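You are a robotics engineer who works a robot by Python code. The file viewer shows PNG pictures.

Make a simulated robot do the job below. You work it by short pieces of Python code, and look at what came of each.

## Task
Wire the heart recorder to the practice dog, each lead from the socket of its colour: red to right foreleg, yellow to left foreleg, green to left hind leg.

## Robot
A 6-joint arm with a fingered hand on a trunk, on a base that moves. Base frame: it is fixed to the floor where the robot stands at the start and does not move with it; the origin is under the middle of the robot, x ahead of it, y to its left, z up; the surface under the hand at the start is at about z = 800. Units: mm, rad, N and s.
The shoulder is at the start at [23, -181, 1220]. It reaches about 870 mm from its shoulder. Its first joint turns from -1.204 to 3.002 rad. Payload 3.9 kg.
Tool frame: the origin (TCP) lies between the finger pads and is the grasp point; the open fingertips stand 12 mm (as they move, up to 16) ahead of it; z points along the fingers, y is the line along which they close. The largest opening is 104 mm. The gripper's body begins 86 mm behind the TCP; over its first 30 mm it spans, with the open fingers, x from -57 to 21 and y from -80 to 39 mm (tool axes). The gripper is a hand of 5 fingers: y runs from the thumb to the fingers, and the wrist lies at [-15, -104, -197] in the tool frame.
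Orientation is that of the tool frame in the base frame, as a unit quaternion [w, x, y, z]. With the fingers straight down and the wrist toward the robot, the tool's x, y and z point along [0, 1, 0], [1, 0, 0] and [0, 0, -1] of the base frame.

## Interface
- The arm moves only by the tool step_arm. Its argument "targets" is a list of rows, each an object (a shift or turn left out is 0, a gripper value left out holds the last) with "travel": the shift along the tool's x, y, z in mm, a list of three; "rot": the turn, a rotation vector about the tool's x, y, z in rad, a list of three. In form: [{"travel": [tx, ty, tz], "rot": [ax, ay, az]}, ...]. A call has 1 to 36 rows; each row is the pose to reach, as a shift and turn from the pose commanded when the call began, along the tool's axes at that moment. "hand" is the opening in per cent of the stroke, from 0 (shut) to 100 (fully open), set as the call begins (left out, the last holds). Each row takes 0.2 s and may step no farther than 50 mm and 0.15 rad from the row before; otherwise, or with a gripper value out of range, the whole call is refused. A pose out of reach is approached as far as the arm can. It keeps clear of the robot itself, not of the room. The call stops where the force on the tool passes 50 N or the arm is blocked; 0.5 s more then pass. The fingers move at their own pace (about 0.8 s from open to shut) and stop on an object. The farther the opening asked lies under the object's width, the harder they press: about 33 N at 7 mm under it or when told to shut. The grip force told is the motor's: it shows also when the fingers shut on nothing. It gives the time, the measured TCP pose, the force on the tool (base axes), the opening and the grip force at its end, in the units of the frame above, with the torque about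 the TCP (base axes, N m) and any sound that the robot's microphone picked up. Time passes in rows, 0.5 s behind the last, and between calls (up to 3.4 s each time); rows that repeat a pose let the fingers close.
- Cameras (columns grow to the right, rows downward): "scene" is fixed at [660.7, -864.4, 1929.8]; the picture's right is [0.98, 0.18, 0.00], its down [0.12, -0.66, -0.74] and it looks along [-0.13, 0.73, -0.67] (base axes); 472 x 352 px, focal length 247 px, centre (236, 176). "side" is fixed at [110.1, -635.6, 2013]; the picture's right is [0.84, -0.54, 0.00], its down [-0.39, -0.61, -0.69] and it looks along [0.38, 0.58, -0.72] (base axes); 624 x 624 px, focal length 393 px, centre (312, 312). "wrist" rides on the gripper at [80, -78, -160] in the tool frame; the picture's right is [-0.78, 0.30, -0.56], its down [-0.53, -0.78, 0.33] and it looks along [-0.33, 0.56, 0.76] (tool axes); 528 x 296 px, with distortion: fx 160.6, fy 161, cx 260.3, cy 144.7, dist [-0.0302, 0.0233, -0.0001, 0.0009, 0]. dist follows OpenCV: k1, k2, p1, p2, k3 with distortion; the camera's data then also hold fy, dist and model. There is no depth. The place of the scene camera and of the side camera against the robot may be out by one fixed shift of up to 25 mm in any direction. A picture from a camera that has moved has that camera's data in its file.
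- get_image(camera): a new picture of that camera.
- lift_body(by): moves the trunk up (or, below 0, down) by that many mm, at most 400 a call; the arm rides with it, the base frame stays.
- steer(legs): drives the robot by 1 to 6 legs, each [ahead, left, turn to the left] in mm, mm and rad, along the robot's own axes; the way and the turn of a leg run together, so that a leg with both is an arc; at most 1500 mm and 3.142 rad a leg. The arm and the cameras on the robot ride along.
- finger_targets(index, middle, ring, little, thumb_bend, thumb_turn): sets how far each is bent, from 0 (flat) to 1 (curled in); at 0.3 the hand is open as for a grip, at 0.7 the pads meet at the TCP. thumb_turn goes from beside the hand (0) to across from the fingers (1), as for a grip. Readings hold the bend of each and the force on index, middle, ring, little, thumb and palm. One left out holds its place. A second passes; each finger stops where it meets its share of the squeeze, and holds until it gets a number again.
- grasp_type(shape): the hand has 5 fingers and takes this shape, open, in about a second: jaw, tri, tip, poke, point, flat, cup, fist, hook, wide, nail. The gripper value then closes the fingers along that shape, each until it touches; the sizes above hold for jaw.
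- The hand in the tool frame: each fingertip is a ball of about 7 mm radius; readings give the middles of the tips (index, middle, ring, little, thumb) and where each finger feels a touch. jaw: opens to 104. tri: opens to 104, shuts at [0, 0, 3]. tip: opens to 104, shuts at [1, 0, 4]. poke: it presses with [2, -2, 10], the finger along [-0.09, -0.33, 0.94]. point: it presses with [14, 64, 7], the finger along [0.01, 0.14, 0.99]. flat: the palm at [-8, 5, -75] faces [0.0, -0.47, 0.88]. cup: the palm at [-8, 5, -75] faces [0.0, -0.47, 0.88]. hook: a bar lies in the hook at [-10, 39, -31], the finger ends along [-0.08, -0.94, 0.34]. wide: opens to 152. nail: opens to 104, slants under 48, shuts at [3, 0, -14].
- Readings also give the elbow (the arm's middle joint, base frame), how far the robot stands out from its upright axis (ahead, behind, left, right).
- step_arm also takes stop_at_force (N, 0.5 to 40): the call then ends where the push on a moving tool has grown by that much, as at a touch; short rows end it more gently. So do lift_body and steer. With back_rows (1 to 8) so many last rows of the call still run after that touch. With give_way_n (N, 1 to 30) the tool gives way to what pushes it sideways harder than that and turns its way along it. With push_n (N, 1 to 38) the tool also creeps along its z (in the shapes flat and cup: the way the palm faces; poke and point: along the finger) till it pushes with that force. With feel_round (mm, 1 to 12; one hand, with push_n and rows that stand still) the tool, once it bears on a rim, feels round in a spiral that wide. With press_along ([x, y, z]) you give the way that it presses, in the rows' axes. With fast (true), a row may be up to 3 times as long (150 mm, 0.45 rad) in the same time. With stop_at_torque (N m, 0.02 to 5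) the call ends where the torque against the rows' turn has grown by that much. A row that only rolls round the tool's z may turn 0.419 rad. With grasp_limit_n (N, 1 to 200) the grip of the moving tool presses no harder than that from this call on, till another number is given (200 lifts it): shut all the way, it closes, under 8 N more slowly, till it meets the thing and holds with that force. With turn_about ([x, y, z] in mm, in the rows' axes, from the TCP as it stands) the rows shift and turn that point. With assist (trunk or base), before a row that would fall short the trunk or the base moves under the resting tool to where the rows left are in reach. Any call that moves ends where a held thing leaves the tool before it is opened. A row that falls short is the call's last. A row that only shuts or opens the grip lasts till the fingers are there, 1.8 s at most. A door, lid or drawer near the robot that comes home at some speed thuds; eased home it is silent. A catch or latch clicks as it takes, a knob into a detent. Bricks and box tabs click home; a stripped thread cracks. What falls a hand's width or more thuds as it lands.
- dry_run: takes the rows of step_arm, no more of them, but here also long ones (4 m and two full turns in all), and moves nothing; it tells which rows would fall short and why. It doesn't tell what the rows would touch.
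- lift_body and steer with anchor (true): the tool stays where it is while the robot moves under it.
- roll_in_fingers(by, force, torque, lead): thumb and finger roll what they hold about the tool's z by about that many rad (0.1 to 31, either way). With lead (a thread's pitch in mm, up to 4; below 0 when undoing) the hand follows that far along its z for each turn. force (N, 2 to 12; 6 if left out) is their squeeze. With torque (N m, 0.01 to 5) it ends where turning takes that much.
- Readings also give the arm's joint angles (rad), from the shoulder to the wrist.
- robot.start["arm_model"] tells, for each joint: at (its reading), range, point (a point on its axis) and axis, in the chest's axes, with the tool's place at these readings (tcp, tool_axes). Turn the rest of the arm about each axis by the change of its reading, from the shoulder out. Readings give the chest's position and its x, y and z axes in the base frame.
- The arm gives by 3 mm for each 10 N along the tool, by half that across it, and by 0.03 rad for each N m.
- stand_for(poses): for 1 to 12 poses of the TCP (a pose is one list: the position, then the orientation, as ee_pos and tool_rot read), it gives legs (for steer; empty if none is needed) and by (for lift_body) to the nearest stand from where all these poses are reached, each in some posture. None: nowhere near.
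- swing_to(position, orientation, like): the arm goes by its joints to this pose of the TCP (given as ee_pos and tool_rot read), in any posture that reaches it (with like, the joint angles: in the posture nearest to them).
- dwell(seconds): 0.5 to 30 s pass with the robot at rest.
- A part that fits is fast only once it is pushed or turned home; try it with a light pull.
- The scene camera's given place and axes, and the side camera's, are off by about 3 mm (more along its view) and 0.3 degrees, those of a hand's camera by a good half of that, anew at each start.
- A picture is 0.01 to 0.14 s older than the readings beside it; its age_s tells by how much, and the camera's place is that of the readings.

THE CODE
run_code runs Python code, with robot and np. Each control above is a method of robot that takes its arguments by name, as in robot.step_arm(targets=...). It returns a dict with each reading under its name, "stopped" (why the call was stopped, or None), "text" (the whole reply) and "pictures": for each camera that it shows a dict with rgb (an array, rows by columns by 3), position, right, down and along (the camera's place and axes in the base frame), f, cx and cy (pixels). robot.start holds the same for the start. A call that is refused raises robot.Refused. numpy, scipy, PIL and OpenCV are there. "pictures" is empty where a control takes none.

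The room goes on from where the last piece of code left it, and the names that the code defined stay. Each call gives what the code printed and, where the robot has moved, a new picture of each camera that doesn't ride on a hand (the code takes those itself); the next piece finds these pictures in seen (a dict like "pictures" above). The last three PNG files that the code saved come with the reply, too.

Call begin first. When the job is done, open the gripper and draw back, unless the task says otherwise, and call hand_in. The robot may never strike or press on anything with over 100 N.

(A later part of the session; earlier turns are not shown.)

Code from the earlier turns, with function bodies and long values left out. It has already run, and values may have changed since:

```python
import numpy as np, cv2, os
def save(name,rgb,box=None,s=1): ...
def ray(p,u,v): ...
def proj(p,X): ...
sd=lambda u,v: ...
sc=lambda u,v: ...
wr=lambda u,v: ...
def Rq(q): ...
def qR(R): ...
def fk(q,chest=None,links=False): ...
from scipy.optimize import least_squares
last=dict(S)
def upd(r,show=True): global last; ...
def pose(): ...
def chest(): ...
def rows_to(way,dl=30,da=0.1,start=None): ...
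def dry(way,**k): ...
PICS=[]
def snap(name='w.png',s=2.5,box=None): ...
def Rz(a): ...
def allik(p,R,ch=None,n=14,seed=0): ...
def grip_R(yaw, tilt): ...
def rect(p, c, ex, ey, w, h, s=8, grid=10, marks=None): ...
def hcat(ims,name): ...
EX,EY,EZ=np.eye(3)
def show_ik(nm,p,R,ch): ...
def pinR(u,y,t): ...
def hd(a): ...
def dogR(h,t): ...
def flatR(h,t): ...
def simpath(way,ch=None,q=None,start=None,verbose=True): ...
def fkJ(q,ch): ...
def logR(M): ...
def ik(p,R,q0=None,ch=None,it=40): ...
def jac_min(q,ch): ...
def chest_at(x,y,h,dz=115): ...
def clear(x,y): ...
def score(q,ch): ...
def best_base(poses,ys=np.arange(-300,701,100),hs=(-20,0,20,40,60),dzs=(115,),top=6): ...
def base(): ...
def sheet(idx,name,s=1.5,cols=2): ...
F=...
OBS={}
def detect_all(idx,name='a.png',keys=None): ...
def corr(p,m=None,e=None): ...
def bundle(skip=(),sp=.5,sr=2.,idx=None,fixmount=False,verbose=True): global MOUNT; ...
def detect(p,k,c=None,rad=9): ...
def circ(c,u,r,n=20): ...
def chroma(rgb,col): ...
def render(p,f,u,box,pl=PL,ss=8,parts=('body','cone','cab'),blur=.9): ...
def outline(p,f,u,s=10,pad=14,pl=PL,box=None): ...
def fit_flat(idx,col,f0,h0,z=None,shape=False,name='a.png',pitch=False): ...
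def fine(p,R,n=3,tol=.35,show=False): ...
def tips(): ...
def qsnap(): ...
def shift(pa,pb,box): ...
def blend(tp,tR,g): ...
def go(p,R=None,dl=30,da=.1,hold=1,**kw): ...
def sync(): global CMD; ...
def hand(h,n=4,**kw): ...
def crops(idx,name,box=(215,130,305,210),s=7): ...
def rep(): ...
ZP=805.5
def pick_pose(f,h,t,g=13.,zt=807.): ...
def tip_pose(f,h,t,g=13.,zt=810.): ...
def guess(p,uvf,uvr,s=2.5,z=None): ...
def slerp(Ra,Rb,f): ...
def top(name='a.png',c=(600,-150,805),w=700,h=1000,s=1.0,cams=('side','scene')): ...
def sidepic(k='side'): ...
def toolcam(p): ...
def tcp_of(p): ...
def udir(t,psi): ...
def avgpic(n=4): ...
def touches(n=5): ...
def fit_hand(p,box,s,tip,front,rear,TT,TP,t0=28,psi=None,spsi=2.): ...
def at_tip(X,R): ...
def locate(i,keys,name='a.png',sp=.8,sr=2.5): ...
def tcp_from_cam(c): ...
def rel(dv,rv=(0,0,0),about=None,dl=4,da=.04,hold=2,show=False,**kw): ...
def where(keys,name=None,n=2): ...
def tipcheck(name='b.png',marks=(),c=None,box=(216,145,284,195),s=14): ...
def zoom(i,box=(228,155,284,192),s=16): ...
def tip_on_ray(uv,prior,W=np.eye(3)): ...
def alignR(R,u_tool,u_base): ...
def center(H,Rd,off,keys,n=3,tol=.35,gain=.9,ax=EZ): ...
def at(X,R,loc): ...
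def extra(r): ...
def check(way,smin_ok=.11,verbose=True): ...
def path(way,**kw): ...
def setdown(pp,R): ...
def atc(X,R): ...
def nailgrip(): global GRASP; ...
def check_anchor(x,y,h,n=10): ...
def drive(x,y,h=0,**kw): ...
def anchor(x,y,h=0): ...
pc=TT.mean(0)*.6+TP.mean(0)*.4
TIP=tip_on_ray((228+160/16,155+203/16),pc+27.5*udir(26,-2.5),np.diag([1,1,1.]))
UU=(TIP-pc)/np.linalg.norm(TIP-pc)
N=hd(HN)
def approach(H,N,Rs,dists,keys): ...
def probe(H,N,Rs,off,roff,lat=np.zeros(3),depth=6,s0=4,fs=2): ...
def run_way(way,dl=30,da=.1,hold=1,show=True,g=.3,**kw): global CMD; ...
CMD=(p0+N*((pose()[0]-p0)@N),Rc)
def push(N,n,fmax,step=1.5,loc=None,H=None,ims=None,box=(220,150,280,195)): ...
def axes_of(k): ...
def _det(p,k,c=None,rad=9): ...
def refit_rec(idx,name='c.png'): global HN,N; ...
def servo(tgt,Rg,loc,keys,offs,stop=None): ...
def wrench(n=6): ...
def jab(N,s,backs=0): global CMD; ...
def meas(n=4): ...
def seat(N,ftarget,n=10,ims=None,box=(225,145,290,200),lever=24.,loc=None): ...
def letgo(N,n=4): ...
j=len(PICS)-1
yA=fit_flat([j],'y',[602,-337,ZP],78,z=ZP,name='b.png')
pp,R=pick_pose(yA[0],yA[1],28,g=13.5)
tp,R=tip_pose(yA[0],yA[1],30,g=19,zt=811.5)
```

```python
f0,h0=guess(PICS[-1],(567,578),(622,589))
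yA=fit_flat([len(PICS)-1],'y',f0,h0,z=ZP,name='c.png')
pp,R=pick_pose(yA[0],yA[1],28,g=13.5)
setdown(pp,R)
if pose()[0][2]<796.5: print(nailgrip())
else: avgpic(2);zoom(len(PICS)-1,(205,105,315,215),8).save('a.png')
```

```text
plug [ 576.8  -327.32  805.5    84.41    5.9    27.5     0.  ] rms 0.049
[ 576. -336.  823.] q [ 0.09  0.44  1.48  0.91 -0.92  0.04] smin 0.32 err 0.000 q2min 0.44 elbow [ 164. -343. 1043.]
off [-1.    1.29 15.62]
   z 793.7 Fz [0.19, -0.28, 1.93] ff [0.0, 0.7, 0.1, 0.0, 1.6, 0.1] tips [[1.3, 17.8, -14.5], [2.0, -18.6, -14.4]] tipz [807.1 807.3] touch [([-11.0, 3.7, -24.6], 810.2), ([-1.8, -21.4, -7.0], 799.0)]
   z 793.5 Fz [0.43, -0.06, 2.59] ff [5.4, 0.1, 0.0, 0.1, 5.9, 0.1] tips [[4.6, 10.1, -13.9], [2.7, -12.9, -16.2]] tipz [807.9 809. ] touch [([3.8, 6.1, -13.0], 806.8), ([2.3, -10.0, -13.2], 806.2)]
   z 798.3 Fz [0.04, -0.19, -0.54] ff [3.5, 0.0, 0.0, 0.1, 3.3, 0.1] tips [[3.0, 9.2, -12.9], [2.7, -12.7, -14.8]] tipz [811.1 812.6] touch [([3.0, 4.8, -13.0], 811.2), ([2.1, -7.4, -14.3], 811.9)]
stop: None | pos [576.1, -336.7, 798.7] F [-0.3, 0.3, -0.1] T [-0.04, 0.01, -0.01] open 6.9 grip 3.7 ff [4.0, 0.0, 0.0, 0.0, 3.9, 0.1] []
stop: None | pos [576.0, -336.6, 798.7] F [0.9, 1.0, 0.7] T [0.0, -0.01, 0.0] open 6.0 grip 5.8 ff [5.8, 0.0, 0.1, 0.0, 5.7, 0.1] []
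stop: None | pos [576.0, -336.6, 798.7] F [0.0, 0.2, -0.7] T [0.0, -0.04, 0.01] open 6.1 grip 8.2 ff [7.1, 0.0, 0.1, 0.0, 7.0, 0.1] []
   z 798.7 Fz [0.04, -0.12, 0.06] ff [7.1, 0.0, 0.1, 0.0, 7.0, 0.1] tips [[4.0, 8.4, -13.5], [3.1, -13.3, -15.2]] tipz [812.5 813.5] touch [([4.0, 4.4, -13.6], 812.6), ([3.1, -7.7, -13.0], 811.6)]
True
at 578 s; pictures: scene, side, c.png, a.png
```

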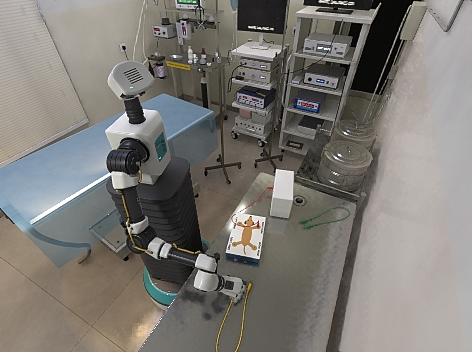

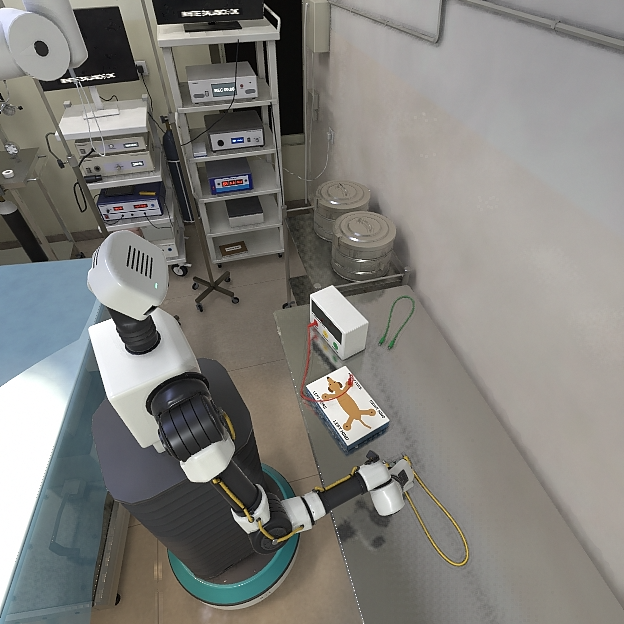

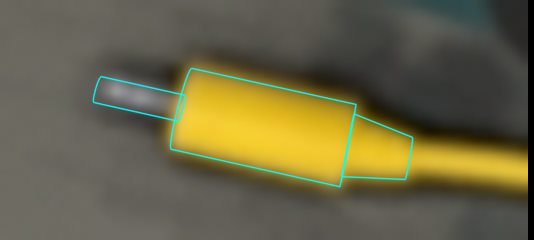

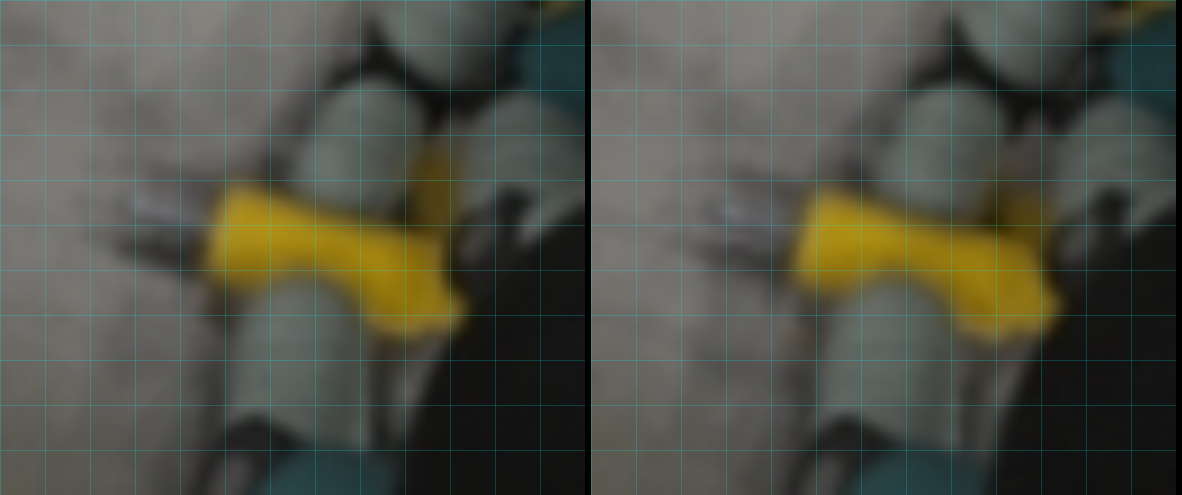

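```python
Rd=dogR(-8,28);R0=CMD[1]
way=[(CMD[0]+[0,0,30],R0),([575,-320,900],R0),([575,-285,940],slerp(R0,Rd,.5)),([560,-265,950],Rd)]
path(way,dl=8,da=.04);rep()
drive(110,175,0);rep()
avgpic(3);zoom(len(PICS)-1).save('b.png');save('a.png',PICS[-1]['rgb'],None,2.5)
```

```text
[ 577. -337.  830.] q [ 0.09  0.46  1.49  0.92 -0.93  0.05] smin 0.31 err 0.000 q2min 0.44 elbow [ 163. -346. 1044.]
[ 575. -320.  900.] q [ 0.05  0.51  1.74  0.85 -1.05  0.27] smin 0.34 err 0.000 q2min 0.47 elbow [ 151. -361. 1050.]
[ 575. -285.  940.] q [-0.07  0.39  2.01  0.67 -0.92 -0.62] smin 0.34 err 0.000 q2min 0.39 elbow [ 114. -324. 1029.]
[ 560. -265.  950.] q [-0.24  0.45  2.1   0.98 -0.72 -1.82] smin 0.27 err 0.000 q2min 0.38 elbow [  65. -341. 1040.]
stop: None | pos [575.0, -336.6, 828.6] F [0.5, -0.1, -0.3] T [0.02, 0.01, 0.03] open 6.1 grip 7.6 ff [7.0, 0.1, 0.0, 0.0, 7.0, 0.1] []
stop: None | pos [575.5, -320.1, 898.8] F [0.3, 0.3, -0.1] T [0.01, 0.02, 0.0] open 6.1 grip 7.4 ff [7.0, 0.1, 0.1, 0.0, 6.9, 0.0] []
stop: None | pos [575.0, -282.6, 939.7] F [-0.7, -0.7, -0.8] T [0.01, -0.02, 0.01] open 5.9 grip 7.8 ff [7.0, 0.0, 0.1, 0.1, 7.1, 0.0] []
stop: None | pos [560.6, -265.2, 948.8] F [0.4, -0.7, 1.1] T [0.0, 0.0, 0.0] open 5.8 grip 8.0 ff [6.8, 0.0, 0.0, 0.0, 7.1, 0.1] []
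   z 948.8 Fz [0.4, -0.7, 1.1] ff [6.8, 0.0, 0.0, 0.0, 7.1, 0.1] tips [[4.0, 8.4, -13.5], [3.1, -13.3, -15.2]] tipz [951.6 953.2] touch [([3.9, 4.4, -12.0], 951.0), ([3.4, -7.4, -13.3], 952.1)]
stop: None | pos [571.5, -60.9, 948.1] F [0.2, 0.1, -0.4] T [0.03, -0.01, -0.02] open 5.8 grip 8.5 ff [6.8, 0.0, 0.0, 0.0, 7.1, 0.1] []
base [108.4   174.8    -0.003] []
   z 948.1 Fz [0.2, 0.1, -0.4] ff [6.8, 0.0, 0.0, 0.0, 7.1, 0.1] tips [[4.0, 8.4, -13.5], [3.1, -13.3, -15.2]] tipz [950.9 952.5] touch [([4.2, 3.8, -11.9], 950.0), ([3.4, -8.1, -14.2], 951.8)]
at 597 s; pictures: scene, side, b.png, a.png
```

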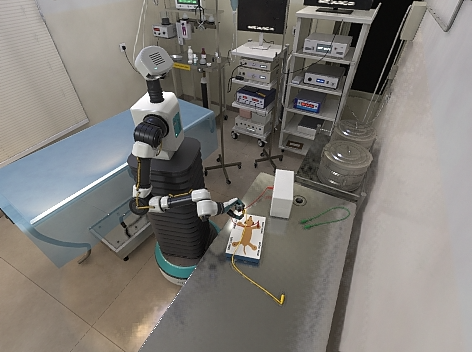

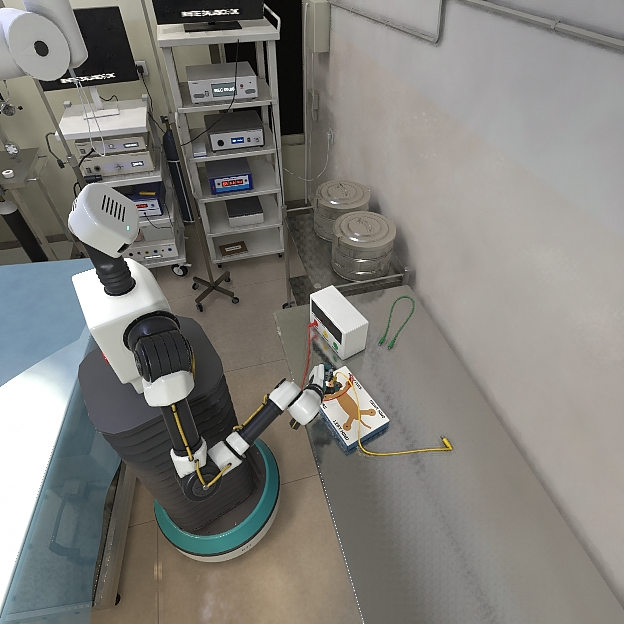

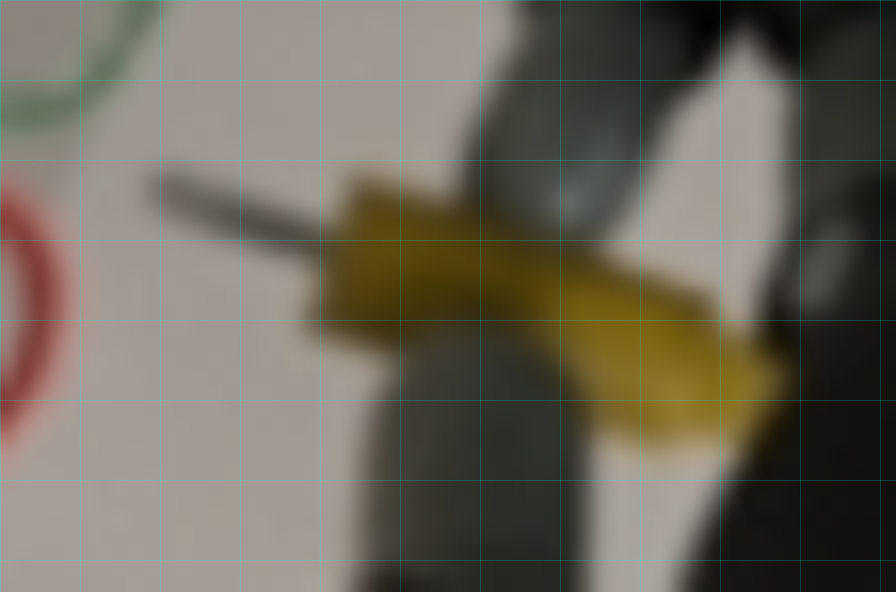

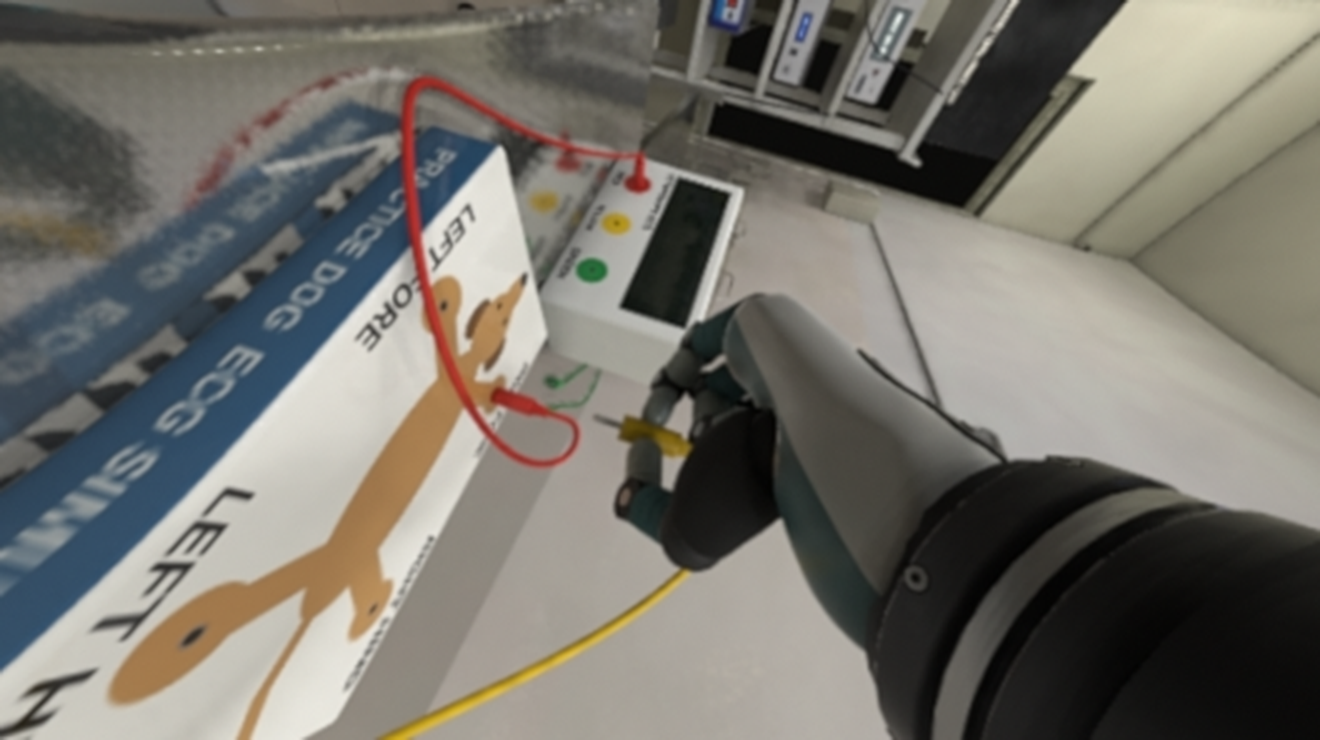

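```python
def est_tip(uv,ytip=-2.2):
    global TIP,UU,pc
    TT,TP=touches();pc=TT.mean(0)*.6+TP.mean(0)*.4
    o,dd=ray(toolcam(PICS[-1]),*uv);TIP=o+dd*(ytip-o[1])/dd[1];UU=(TIP-pc)/np.linalg.norm(TIP-pc)
    print('pinch',pc.round(1),'tip',TIP.round(2),'len',np.linalg.norm(TIP-pc).round(1),'t %.1f psi %.1f'%(np.degrees(np.arctan2(UU[2],UU[0])),np.degrees(np.arcsin(UU[1]))),TT.round(1).tolist(),TP.round(1).tolist())
est_tip((228+150/16,155+183/16))
H=F['LF'];Rd=alignR(dogR(-8,28),UU,-EZ);DN=-EZ
path([(at_tip(H+[0,8,45],Rd),Rd)],dl=6,da=.03)
a,B,c=where(['LF','sG','sY','sR'],'c.png');print(a+B@TIP-H)
save('a.png',PICS[-1]['rgb'],None,2.5);tipcheck('b.png',marks=[H],c=c,box=(180,120,284,195),s=9)
```

```text
pinch [  3.4  -2.2 -13.7] tip [27.7  -2.2  -0.57] len 27.6 t 28.4 psi 0.1 [[4.0, 3.9, -12.3], [2.7, -8.1, -14.2]] [[4.0, 8.4, -13.5], [3.1, -13.3, -15.2]]
[555. -34. 911.] q [-0.28  0.28  2.06  0.91 -0.72 -1.93] smin 0.28 err 0.000 q2min 0.28 elbow [  61.  -98. 1024.]
stop: None | pos [555.2, -33.8, 911.0] F [0.4, 0.8, -0.3] T [0.0, 0.0, -0.01] open 5.1 grip 8.0 ff [6.7, 0.1, 0.0, 0.0, 7.1, 0.1] []
pose corr [-0.18 -4.02  9.37 -4.15 -5.16  0.14] res {'LF': [0.6, -4.2], 'sG': [-1.2, 4.5], 'sY': [0.2, 1.4], 'sR': [-0.4, -0.8]}
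[ 5.846 13.686 43.42 ]
at 600 s; pictures: scene, side, c.png, a.png, b.png
```

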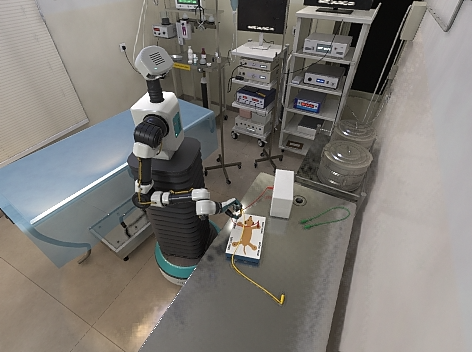

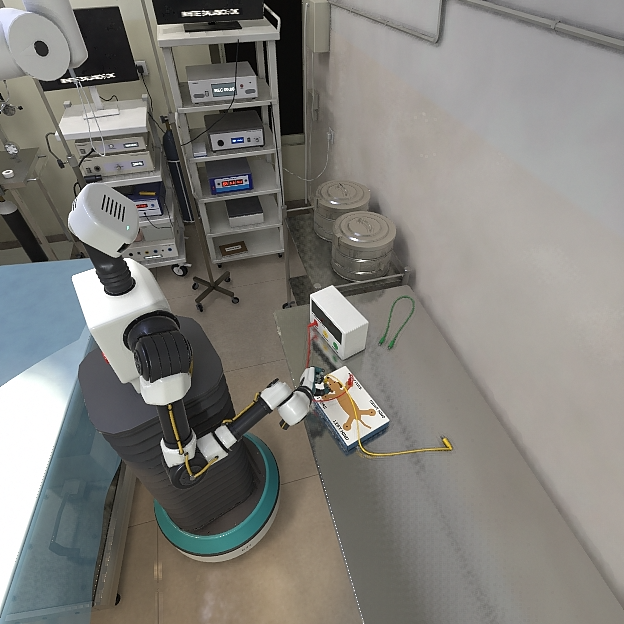

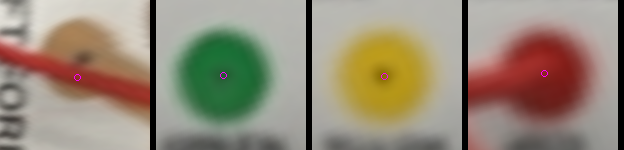

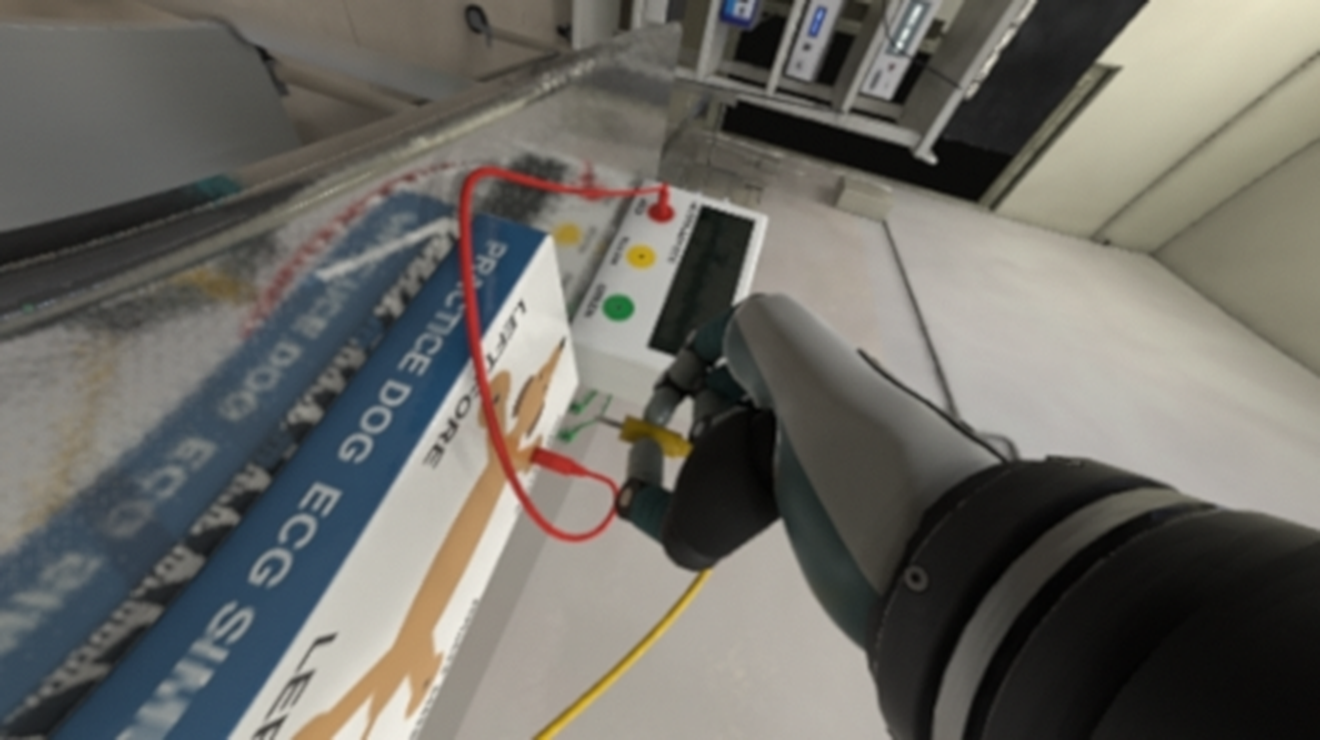

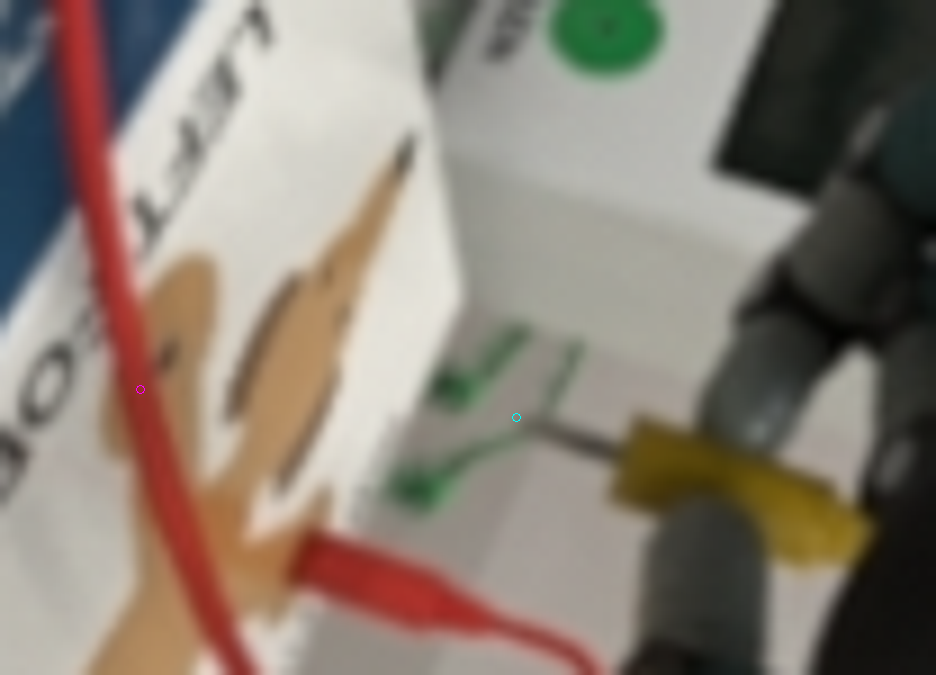

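```python
def locate(i,keys,name='a.png',sp=.8,sr=2.5,man=None):
    p=PICS[i];e=np.zeros(6)
    for it in range(2):
        ob={};ims=[]
        for k in keys:
            uv,im=_det(corr(p,None,e),k)
            if uv is not None and np.linalg.norm(uv-proj(corr(p),F[k])[0])<3: ob[k]=uv;ims.append(im)
        ob.update({k:np.array(v,float) for k,v in (man or {}).items()})
        if not ob: print('no features');return corr(p)
        f=lambda e:np.r_[np.concatenate([(proj(corr(p,None,e),F[k])[0]-uv)/(.15+30/np.linalg.norm(F[k]-p['position'])*.5) for k,uv in ob.items()]),e/np.array([sp]*3+[sr]*3)]
        s=least_squares(f,e,loss='soft_l1',f_scale=1.5);e=s.x
    for k in ob: OBS[(i,k)]=ob[k]
    print('pose corr',e.round(1),'res',dict(zip(ob,s.fun[:-6].reshape(-1,2).round(1).tolist())))
    if name and ims:hcat(ims,name)
    return corr(p,None,e)
c=locate(len(PICS)-1,['sG','sY'],None,man={'LF':(180+171/9,120+356/9)});a,B=tcp_from_cam(c);print(a+B@TIP-H)
c=locate(len(PICS)-1,['sG','sY'],None);a,B=tcp_from_cam(c);print(a+B@TIP-H,proj(c,H))
ims=[]
for s_ in (28,16):
    r=go(at_tip(H+[0,0,s_],Rd),Rd,dl=4,g=0,hold=2,stop_at_force=3)
    a,B,c=where(['sG','sY']);print(a+B@TIP-H);ims.append(tipcheck(None,marks=[H],c=c,box=(196,135,284,205),s=10))
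hcat(ims,'b.png')
```

```text
pose corr [-0.9 -0.3  0.2 -2.4 -2.6  0.5] res {'sG': [-0.2, 0.6], 'sY': [-0.1, 0.3], 'LF': [-0.1, -0.6]}
[-0.847  6.818 44.845]
pose corr [-0.7  0.3  0.  -1.3 -2.8 -0.4] res {'sG': [-0.3, 0.2], 'sY': [-0.1, 0.1]}
[-0.796  6.436 45.191] [[198.855 158.976]]
stop: None | pos [554.8, -41.7, 895.8] F [-0.1, 0.9, -1.5] T [0.0, -0.03, 0.03] open 5.1 grip 8.6 ff [6.7, 0.0, 0.1, 0.1, 7.0, 0.0] []
pose corr [-0.3  0.   0.  -0.3 -1.4 -0.2] res {'sG': [-0.2, -0.2], 'sY': [-0.1, 0.2]}
[-0.217 -1.327 28.82 ]
stop: None | pos [554.5, -41.6, 882.7] F [-1.2, 0.6, -0.1] T [-0.01, 0.03, -0.01] open 5.1 grip 8.0 ff [6.8, 0.1, 0.1, 0.0, 7.0, 0.0] []
pose corr [-0.3  0.1 -0.  -0.5 -1.   0. ] res {'sG': [-0.5, 0.2], 'sY': [0.3, -0.1]}
[ 0.445 -1.186 16.109]
at 603 s; pictures: scene, side, b.png
```

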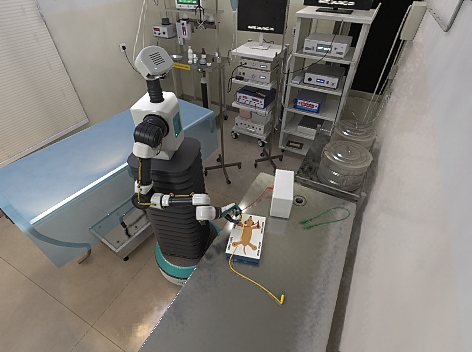

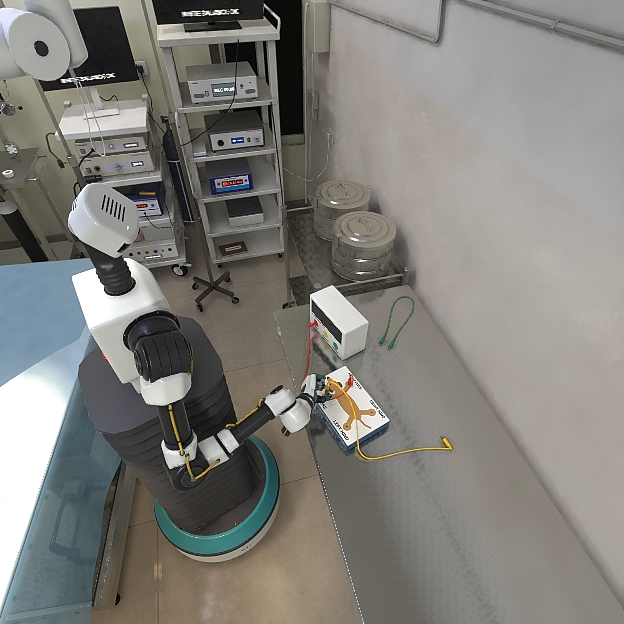

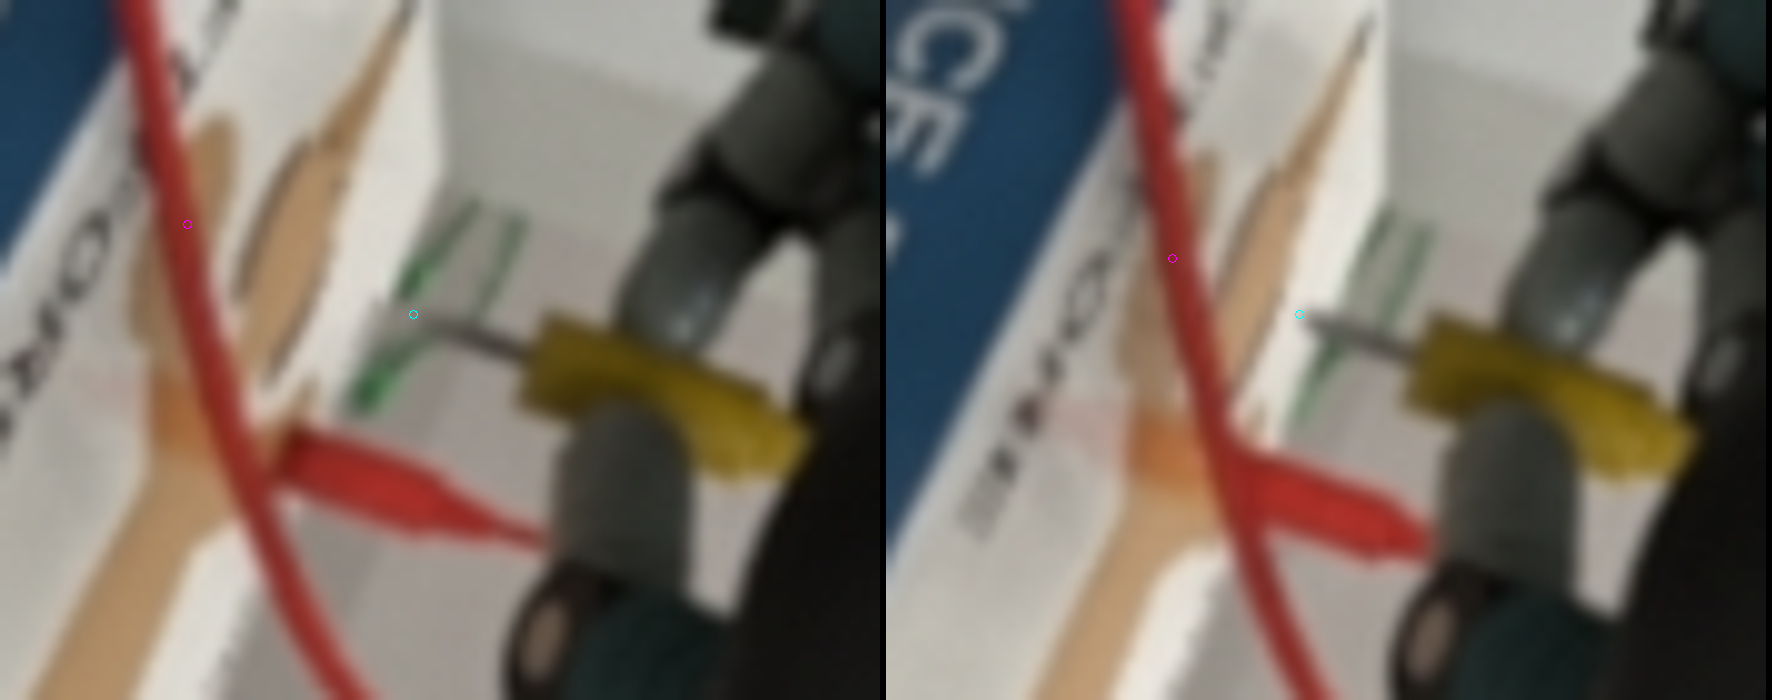

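```python
off=np.array([0.,-1.0,.4]);roff=np.zeros(3)
dep=probe(H,DN,Rd,off,roff)
c=locate(len(PICS)-1,['sG','sY'],None);a,B=tcp_from_cam(c);print(a+B@TIP-H)
tipcheck('b.png',marks=[H],c=c,box=(210,140,284,205),s=12)
```

```text
probe stopped in row 15: depth 4.4 tip-hole [-0.5  0.  -4.4] F [0.28, 1.73, 1.34] [8.6, 9.6] []
pose corr [ 0.   0.   0.  -0.2  0.1  0. ] res {'sG': [0.1, -0.1], 'sY': [-0.1, 0.1]}
[-0.371 -0.834 -4.607]
at 609 s; pictures: scene, side, b.png
```

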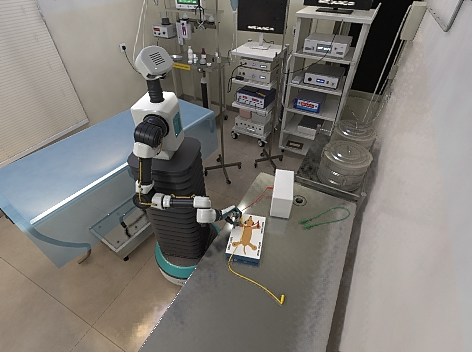

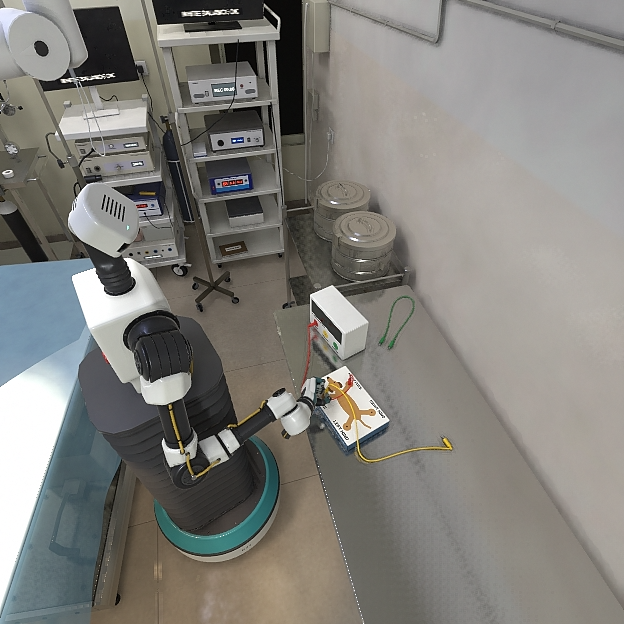

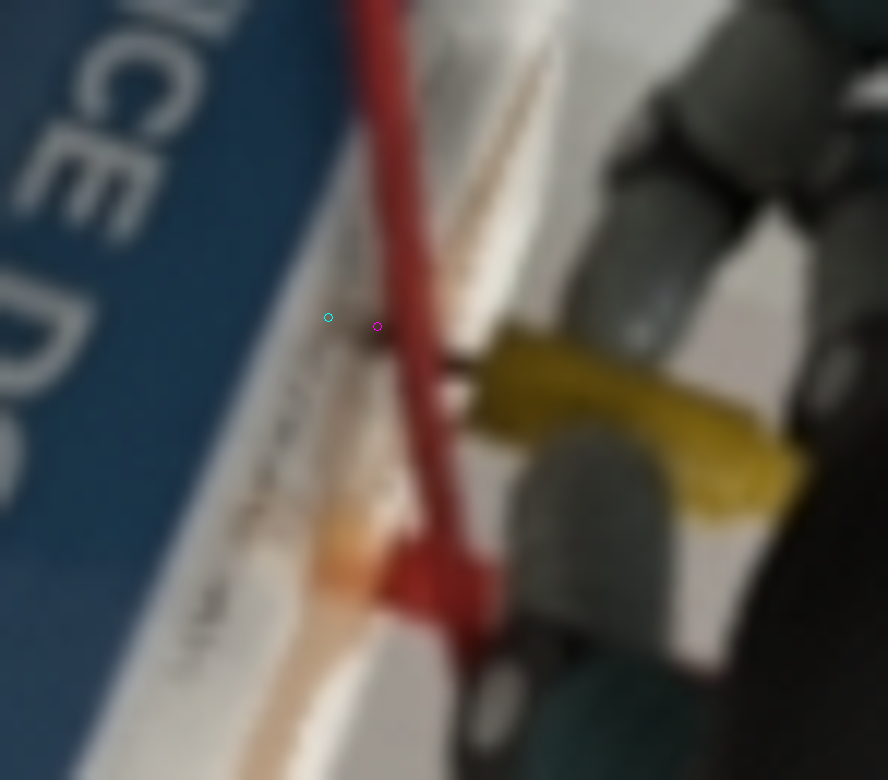

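```python
N0=N;N=DN
ims=[];sn=seat(DN,7,7,ims,loc=TIP,box=(222,145,287,200));hcat(ims[-4:],'b.png');print(sn)
```

```text
push -1.1 side [-0.8 -0.4  0. ] M [  8.  16. -28.] step [ 0.  -0.2 -1.5] pos [ 0.8  1.3 -2.9] [[2.7, 8.0, -12.6], [1.5, -13.2, -14.7]] [9.2, 9.6] []
push 1.9 side [-0.1 -0.6  0. ] M [ 7. -5. 31.] step [-0.1 -0.2 -1.5] pos [ 1.4  0.8 -3.5] [[4.4, 8.4, -11.6], [0.9, -12.6, -15.6]] [17.3, 18.1] []
push 4.4 side [-0.4 -1.8  0. ] M [ 30. -19.  -0.] step [-0.3 -0.7 -1.3] pos [ 1.1  0.  -3.8] [[3.8, 8.7, -13.2], [0.9, -12.6, -15.6]] [17.3, 16.5] []
push 5.0 side [0.5 0.4 0. ] M [ -9.  -9. -27.] step [-0.   0.2 -1. ] pos [ 1.   0.2 -4. ] [[3.8, 8.7, -13.2], [0.9, -12.6, -15.6]] [17.5, 16.9] []
push 6.2 side [0.6 0.3 0. ] M [ 14. -21. -10.] step [-0.1 -0.1 -0.4] pos [ 0.2 -0.5 -5.2] [[3.8, 8.7, -13.2], [0.9, -12.6, -15.6]] [17.6, 17.2] []
push 7.6 side [ 0.1 -0.3  0. ] M [ -9. -39.  -1.] step [-0.4  0.1  0.3] pos [ 0.2 -0.4 -5.3] [[3.8, 8.7, -13.2], [0.9, -12.6, -15.6]] [17.4, 17.1] []
push 7.1 side [ 0.4 -0.3  0. ] M [  9.  -1. -25.] step [ 0.  -0.2  0.1] pos [-1.6  0.1 -5. ] [[3.8, 8.7, -13.2], [0.9, -12.6, -15.6]] [17.3, 17.3] []
False
at 626 s; pictures: scene, side, b.png
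```

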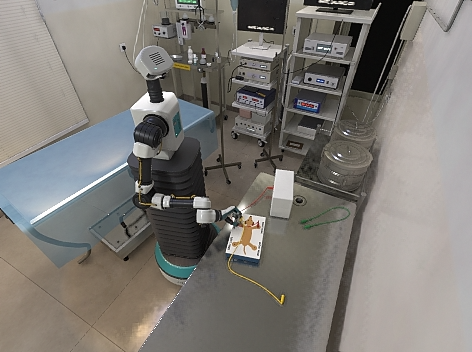

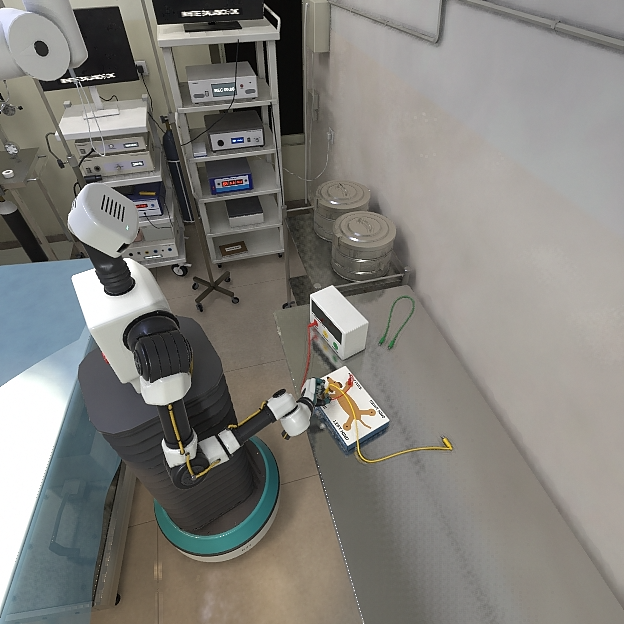

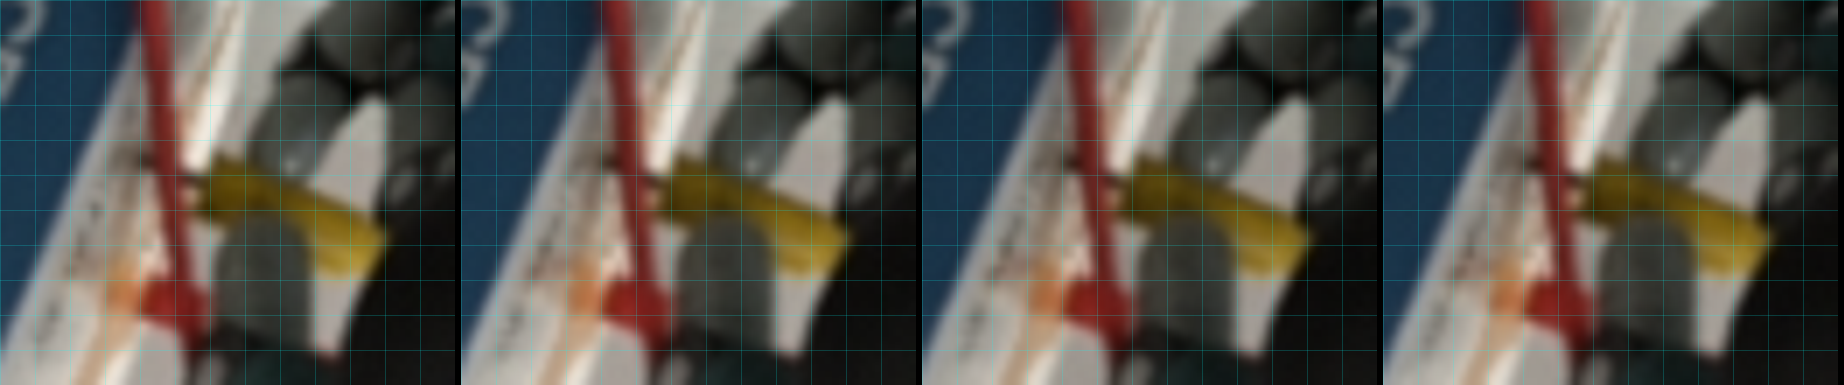

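```python
c0=CMD[0].copy();ims=[]
for dx,dy in [(1.8,0),(0,1.8),(-1.8,0),(0,-1.8),(0,0)]:
    r=go(c0+[dx,dy,0],dl=.9,g=0,hold=2,show=False);Fm,M,ex=meas(2)
    print((dx,dy),Fm.round(1),M.round(0),(pose()[0]+pose()[1]@TIP-H).round(1),last.get('touch'),ex)
    avgpic(1);ims.append(zoom(len(PICS)-1,(228,150,285,195),6))
hcat(ims,'b.png')
```

```text
(1.8, 0) [-0.7 -0.2  6.9] [ -0. -47. -17.] [ 0.3  1.1 -5. ] [[2.9, 4.4, -11.1], None, None, None, [2.8, -7.1, -10.6]] []
(0, 1.8) [ 0.4 -1.9  4.6] [ 44.  -4. -25.] [-1.2  2.3 -4.9] [[3.5, 3.9, -9.7], None, None, None, [3.6, -8.6, -11.6]] []
(-1.8, 0) [1.6 0.8 4.3] [-12.  -1.  -6.] [-1.2 -0.1 -3.7] [[3.5, 3.9, -10.2], None, None, None, [2.8, -8.3, -10.4]] []
(0, -1.8) [0.8 2.3 4.4] [-10.  -4.   0.] [-1.  -1.4 -5.5] [[3.4, 4.1, -9.9], None, None, None, [1.5, -6.9, -12.3]] []
(0, 0) [0.  0.5 4.9] [  5. -13.  -4.] [-1.8  0.  -5.4] [[3.4, 3.7, -9.8], None, None, None, [0.7, -7.3, -10.9]] []
at 636 s; pictures: scene, side, b.png
```

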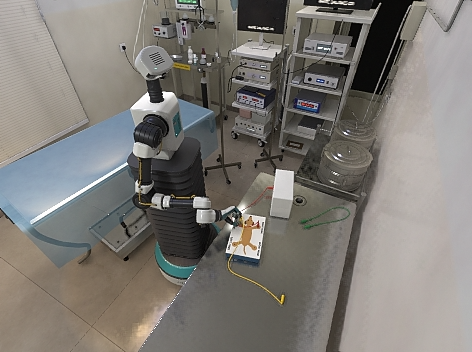

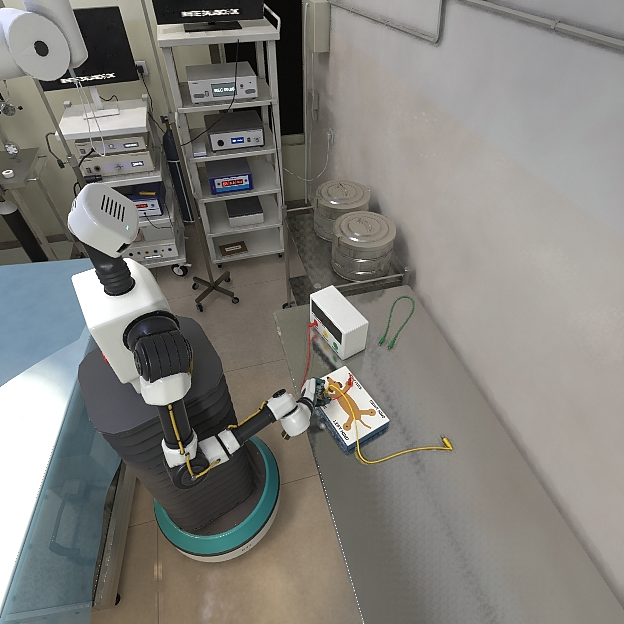

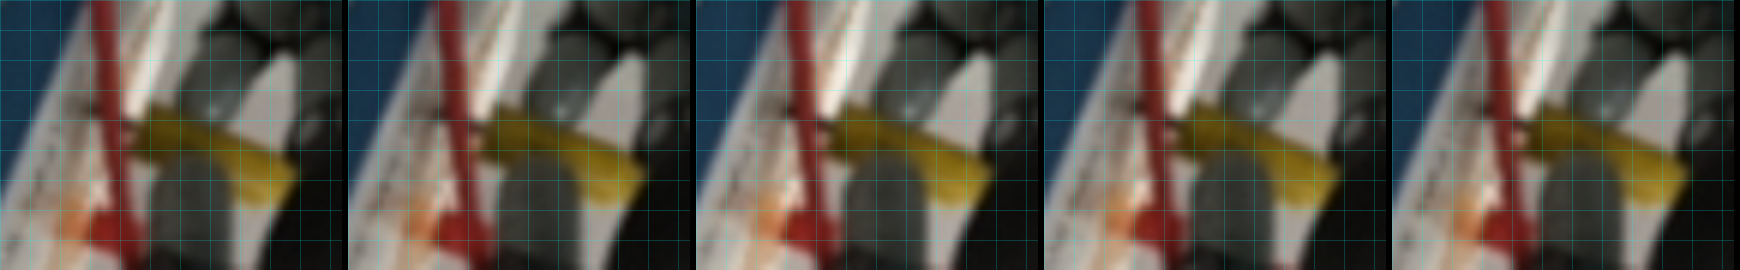

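```python
avgpic(3);i=len(PICS)-1
save('w.png',PICS[i]['rgb'],None,2.5)
zoom(i,(215,135,295,205),12).save('a.png')
print(meas());rep();print(H,N,TIP,UU)
s=robot.get_image(camera='side');save('s.png',s['pictures']['side']['rgb'],None,2)
```

```text
(array([0.235, 0.427, 4.628]), array([ 19.917, -20.153,  -2.482]), [])
   z 860.8 Fz [0.61, 0.33, 4.57] ff [18.0, 0.0, 0.0, 0.1, 18.1, 0.1] tips [[3.8, 8.7, -13.2], [0.6, -12.1, -14.4]] tipz [863.7 867.1] touch [([2.7, 4.0, -10.2], 863.2), ([1.2, -7.8, -10.7], 864.8)]
[540.858 -42.169 842.063] [-0. -0. -1.] [27.696 -2.2   -0.567] [0.879 0.001 0.476]
at 638 s; pictures: scene, side, w.png, a.png, s.png
```

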